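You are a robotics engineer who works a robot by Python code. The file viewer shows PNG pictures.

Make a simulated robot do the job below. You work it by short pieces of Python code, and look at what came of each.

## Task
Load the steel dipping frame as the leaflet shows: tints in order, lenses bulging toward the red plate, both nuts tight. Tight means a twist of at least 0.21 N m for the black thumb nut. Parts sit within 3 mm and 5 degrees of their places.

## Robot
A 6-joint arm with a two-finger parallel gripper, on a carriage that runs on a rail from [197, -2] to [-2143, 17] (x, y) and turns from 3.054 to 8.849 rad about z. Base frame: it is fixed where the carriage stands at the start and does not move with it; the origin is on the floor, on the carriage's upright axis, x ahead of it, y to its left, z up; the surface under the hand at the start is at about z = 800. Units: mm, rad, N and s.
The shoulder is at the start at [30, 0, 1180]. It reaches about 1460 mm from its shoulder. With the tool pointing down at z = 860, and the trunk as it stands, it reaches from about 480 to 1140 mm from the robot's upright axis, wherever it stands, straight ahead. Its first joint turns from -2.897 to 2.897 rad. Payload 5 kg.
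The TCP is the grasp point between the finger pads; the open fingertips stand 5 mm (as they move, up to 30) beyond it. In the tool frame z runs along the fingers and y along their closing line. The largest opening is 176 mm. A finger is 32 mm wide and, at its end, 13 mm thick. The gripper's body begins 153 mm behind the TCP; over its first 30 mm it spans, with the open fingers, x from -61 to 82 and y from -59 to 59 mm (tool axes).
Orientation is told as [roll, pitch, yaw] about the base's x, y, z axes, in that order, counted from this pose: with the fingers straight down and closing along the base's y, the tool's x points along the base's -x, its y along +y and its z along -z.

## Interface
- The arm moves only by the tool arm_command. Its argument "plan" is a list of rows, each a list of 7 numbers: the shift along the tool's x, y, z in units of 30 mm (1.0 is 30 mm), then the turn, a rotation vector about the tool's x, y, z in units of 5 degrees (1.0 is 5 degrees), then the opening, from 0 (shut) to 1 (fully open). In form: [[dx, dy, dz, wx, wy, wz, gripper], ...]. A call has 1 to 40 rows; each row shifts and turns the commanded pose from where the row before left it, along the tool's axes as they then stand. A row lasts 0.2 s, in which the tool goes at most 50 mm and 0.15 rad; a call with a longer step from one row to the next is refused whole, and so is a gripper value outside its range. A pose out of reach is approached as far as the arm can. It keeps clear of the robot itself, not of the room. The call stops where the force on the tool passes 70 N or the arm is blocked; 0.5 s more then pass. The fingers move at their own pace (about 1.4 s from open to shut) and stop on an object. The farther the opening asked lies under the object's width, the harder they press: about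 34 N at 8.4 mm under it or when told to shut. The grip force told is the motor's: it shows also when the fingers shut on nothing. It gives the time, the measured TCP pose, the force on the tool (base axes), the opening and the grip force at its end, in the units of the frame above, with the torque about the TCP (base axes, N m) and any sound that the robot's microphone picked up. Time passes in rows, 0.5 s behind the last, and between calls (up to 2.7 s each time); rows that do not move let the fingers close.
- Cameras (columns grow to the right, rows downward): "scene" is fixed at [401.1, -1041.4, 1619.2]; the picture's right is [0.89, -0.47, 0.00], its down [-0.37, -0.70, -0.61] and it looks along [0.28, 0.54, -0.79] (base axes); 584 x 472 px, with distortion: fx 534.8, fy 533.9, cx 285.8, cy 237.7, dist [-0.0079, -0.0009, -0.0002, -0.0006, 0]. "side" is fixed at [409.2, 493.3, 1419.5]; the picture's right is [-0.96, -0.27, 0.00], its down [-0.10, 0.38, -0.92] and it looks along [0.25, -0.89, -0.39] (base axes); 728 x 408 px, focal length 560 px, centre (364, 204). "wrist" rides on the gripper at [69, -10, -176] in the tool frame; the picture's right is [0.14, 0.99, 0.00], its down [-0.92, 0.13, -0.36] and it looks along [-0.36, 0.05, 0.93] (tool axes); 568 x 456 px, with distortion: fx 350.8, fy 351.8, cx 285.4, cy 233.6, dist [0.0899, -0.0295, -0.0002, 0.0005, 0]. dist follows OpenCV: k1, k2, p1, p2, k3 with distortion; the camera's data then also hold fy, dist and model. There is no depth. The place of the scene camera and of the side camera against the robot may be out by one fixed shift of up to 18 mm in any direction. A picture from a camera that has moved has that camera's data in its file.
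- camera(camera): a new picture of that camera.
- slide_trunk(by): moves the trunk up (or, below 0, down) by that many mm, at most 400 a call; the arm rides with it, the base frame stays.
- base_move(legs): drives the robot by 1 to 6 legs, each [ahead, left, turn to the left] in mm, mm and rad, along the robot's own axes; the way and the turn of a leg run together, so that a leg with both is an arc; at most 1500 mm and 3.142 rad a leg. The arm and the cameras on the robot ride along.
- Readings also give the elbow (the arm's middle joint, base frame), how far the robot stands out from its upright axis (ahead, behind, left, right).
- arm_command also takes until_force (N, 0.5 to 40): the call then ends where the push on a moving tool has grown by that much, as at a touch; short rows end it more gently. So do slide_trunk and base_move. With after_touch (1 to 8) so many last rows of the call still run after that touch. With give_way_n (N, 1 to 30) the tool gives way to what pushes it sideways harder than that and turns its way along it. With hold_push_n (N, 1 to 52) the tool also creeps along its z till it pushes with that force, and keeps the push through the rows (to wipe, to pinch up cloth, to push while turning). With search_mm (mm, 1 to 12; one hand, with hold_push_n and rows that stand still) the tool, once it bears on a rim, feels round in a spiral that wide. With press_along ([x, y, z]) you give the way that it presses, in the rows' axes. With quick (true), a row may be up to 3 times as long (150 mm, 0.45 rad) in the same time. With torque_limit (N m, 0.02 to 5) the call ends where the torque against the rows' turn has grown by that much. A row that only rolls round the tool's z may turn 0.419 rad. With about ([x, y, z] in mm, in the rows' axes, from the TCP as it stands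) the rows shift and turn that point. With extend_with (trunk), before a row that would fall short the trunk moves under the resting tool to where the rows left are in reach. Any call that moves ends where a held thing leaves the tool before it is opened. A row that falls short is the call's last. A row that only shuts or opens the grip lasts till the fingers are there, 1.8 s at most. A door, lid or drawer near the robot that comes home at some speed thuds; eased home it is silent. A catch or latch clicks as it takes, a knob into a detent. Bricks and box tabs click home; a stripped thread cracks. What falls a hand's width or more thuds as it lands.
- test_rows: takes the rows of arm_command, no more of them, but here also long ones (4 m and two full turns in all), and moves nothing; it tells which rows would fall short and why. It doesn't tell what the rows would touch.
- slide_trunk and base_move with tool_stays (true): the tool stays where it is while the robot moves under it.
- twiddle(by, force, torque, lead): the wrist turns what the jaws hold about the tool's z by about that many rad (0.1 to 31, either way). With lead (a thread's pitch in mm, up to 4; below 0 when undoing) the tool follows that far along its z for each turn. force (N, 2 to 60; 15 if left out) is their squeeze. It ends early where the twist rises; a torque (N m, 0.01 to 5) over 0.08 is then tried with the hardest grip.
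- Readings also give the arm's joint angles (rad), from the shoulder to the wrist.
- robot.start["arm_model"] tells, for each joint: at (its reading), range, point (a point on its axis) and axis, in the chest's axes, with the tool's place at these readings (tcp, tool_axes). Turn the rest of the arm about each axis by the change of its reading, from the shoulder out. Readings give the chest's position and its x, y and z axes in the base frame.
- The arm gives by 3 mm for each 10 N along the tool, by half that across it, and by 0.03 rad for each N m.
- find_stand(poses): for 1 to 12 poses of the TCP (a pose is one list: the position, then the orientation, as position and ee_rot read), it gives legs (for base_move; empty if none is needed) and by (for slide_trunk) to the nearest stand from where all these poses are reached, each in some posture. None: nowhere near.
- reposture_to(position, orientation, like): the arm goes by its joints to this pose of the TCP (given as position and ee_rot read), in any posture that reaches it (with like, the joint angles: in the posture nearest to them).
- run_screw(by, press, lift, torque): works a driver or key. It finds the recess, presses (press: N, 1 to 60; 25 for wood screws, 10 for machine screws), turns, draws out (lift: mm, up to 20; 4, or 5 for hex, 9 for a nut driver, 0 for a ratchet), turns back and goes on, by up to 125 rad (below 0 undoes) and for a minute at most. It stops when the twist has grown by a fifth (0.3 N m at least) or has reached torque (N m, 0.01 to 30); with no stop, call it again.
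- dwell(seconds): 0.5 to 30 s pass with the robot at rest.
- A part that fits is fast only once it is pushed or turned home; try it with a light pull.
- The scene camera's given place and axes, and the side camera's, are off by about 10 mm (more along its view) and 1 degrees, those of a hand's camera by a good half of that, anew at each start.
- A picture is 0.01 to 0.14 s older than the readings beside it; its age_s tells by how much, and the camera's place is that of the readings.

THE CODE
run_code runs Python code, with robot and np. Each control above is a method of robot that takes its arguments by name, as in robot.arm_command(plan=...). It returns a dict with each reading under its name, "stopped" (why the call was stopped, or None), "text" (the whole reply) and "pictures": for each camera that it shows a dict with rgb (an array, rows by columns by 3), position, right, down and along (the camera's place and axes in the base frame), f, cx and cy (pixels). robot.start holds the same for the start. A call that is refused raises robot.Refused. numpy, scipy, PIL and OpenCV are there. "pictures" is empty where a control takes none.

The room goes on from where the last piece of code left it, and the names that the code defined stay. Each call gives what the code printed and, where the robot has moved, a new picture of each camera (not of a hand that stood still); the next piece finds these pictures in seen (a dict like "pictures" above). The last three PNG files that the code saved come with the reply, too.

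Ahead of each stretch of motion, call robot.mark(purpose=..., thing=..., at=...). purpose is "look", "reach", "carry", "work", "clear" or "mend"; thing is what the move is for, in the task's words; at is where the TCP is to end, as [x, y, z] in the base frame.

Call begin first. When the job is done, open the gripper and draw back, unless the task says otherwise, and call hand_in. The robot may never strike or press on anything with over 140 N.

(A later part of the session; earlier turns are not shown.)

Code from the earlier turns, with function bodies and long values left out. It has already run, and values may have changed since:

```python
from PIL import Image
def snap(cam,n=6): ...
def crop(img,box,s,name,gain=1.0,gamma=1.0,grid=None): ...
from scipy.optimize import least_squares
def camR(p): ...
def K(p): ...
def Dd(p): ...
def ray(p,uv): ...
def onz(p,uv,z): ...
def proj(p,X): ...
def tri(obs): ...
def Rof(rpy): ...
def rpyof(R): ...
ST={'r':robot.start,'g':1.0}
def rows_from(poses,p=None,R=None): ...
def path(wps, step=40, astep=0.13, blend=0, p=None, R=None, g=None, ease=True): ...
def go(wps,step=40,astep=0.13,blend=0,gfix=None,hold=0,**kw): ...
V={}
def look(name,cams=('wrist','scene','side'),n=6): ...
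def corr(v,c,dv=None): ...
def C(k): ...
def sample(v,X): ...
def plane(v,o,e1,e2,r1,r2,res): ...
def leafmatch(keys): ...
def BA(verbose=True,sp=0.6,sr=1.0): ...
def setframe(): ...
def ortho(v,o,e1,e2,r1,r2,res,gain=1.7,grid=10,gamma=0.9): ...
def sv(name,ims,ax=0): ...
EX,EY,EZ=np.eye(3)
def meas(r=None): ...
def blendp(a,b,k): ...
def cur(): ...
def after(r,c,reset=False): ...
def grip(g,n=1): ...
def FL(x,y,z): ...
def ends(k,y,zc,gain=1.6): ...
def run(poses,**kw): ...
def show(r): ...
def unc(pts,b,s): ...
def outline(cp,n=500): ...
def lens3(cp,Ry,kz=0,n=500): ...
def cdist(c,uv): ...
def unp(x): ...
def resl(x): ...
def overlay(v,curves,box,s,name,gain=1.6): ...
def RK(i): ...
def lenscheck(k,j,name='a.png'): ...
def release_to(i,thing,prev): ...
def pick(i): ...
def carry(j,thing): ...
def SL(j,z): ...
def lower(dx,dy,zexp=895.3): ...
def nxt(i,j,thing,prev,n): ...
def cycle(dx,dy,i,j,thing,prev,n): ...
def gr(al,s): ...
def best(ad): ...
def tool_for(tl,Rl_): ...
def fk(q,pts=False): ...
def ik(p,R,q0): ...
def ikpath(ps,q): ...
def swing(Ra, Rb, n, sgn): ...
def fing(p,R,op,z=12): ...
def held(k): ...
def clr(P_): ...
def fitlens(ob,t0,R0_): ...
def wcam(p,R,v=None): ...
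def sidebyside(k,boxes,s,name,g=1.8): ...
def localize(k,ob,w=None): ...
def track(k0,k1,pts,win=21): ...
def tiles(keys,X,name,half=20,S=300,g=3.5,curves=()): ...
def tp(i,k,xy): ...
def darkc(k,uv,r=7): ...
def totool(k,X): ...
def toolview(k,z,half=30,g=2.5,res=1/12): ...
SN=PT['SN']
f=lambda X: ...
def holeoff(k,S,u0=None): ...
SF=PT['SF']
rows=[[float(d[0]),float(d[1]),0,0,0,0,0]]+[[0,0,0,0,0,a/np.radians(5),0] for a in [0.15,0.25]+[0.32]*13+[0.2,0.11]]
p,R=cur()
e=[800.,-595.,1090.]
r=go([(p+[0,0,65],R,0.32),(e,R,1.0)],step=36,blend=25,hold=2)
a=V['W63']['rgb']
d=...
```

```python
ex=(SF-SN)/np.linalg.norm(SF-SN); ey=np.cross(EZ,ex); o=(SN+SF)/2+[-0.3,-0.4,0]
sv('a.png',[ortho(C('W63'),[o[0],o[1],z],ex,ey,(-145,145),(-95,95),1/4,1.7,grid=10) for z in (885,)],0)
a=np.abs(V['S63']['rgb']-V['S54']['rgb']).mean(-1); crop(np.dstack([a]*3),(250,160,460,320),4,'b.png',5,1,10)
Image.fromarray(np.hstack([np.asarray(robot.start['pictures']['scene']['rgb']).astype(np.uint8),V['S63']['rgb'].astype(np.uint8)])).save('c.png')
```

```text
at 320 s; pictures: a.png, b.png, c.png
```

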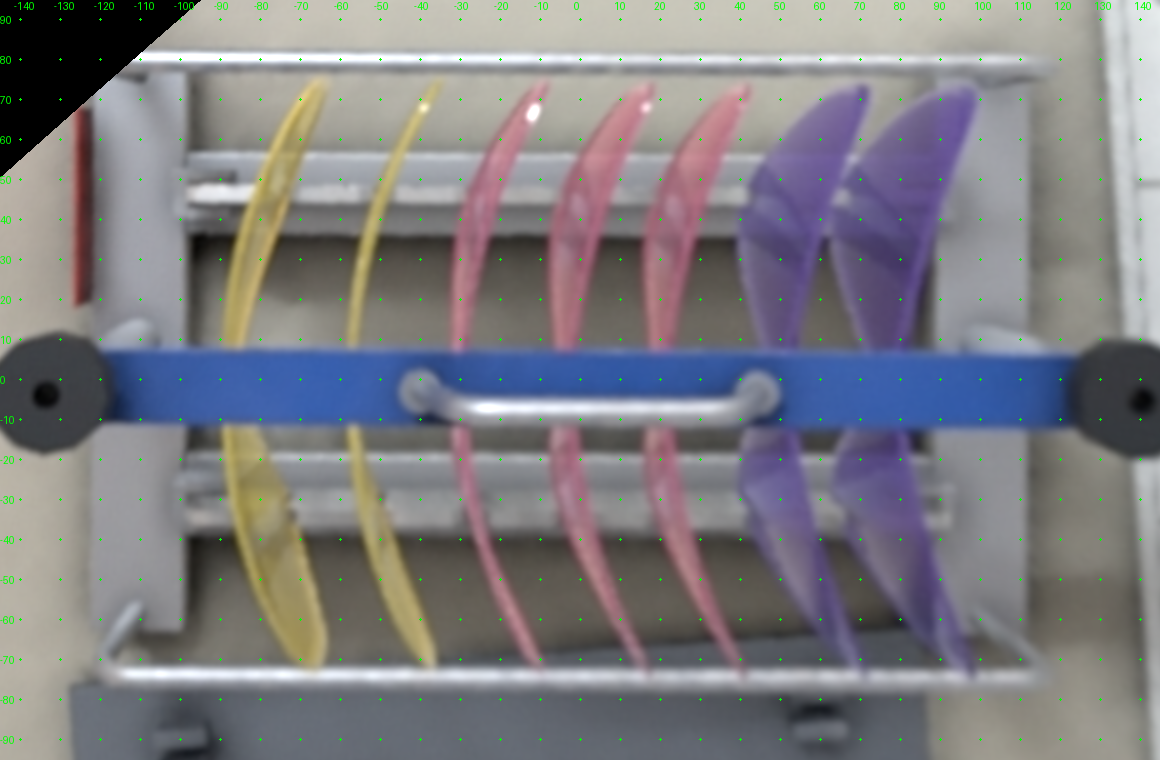

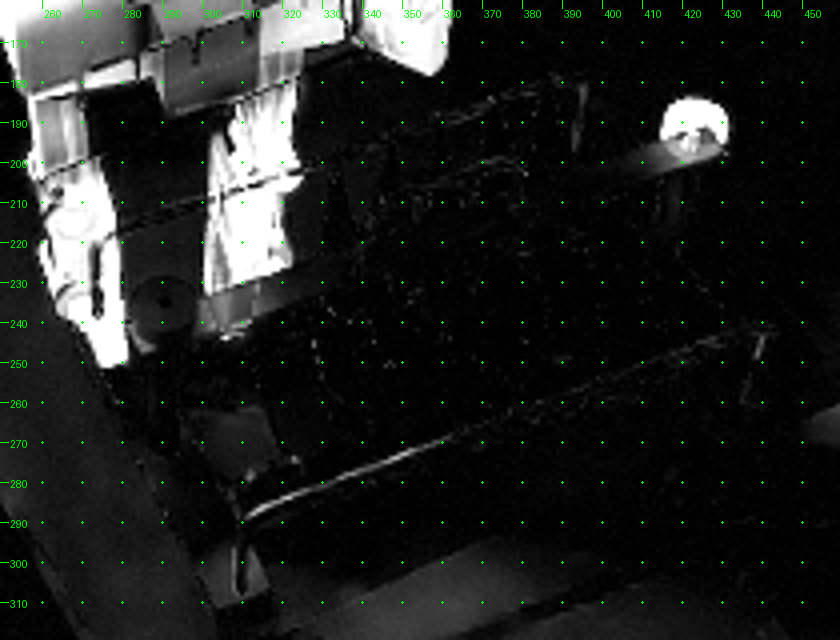

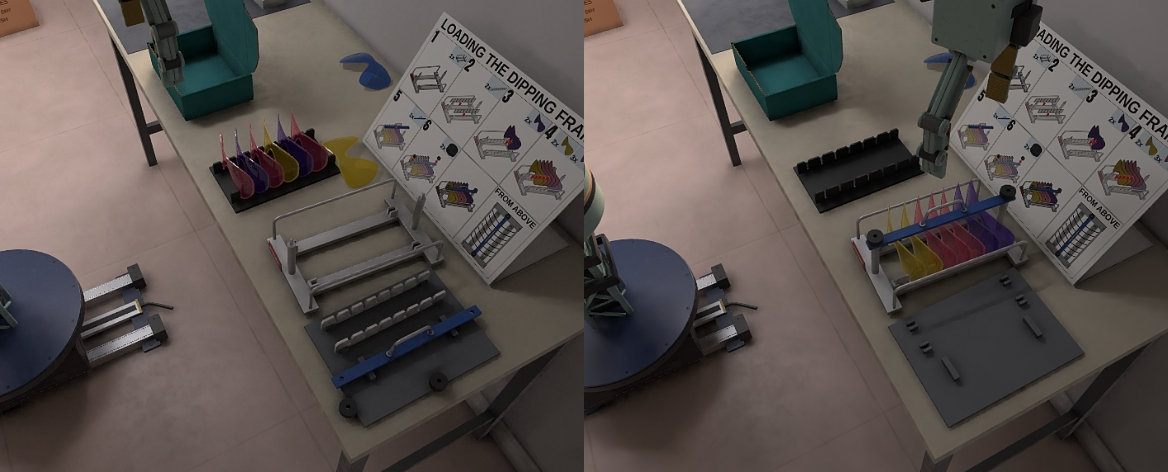

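Request:
hand_in()

```text
Handed in.
```

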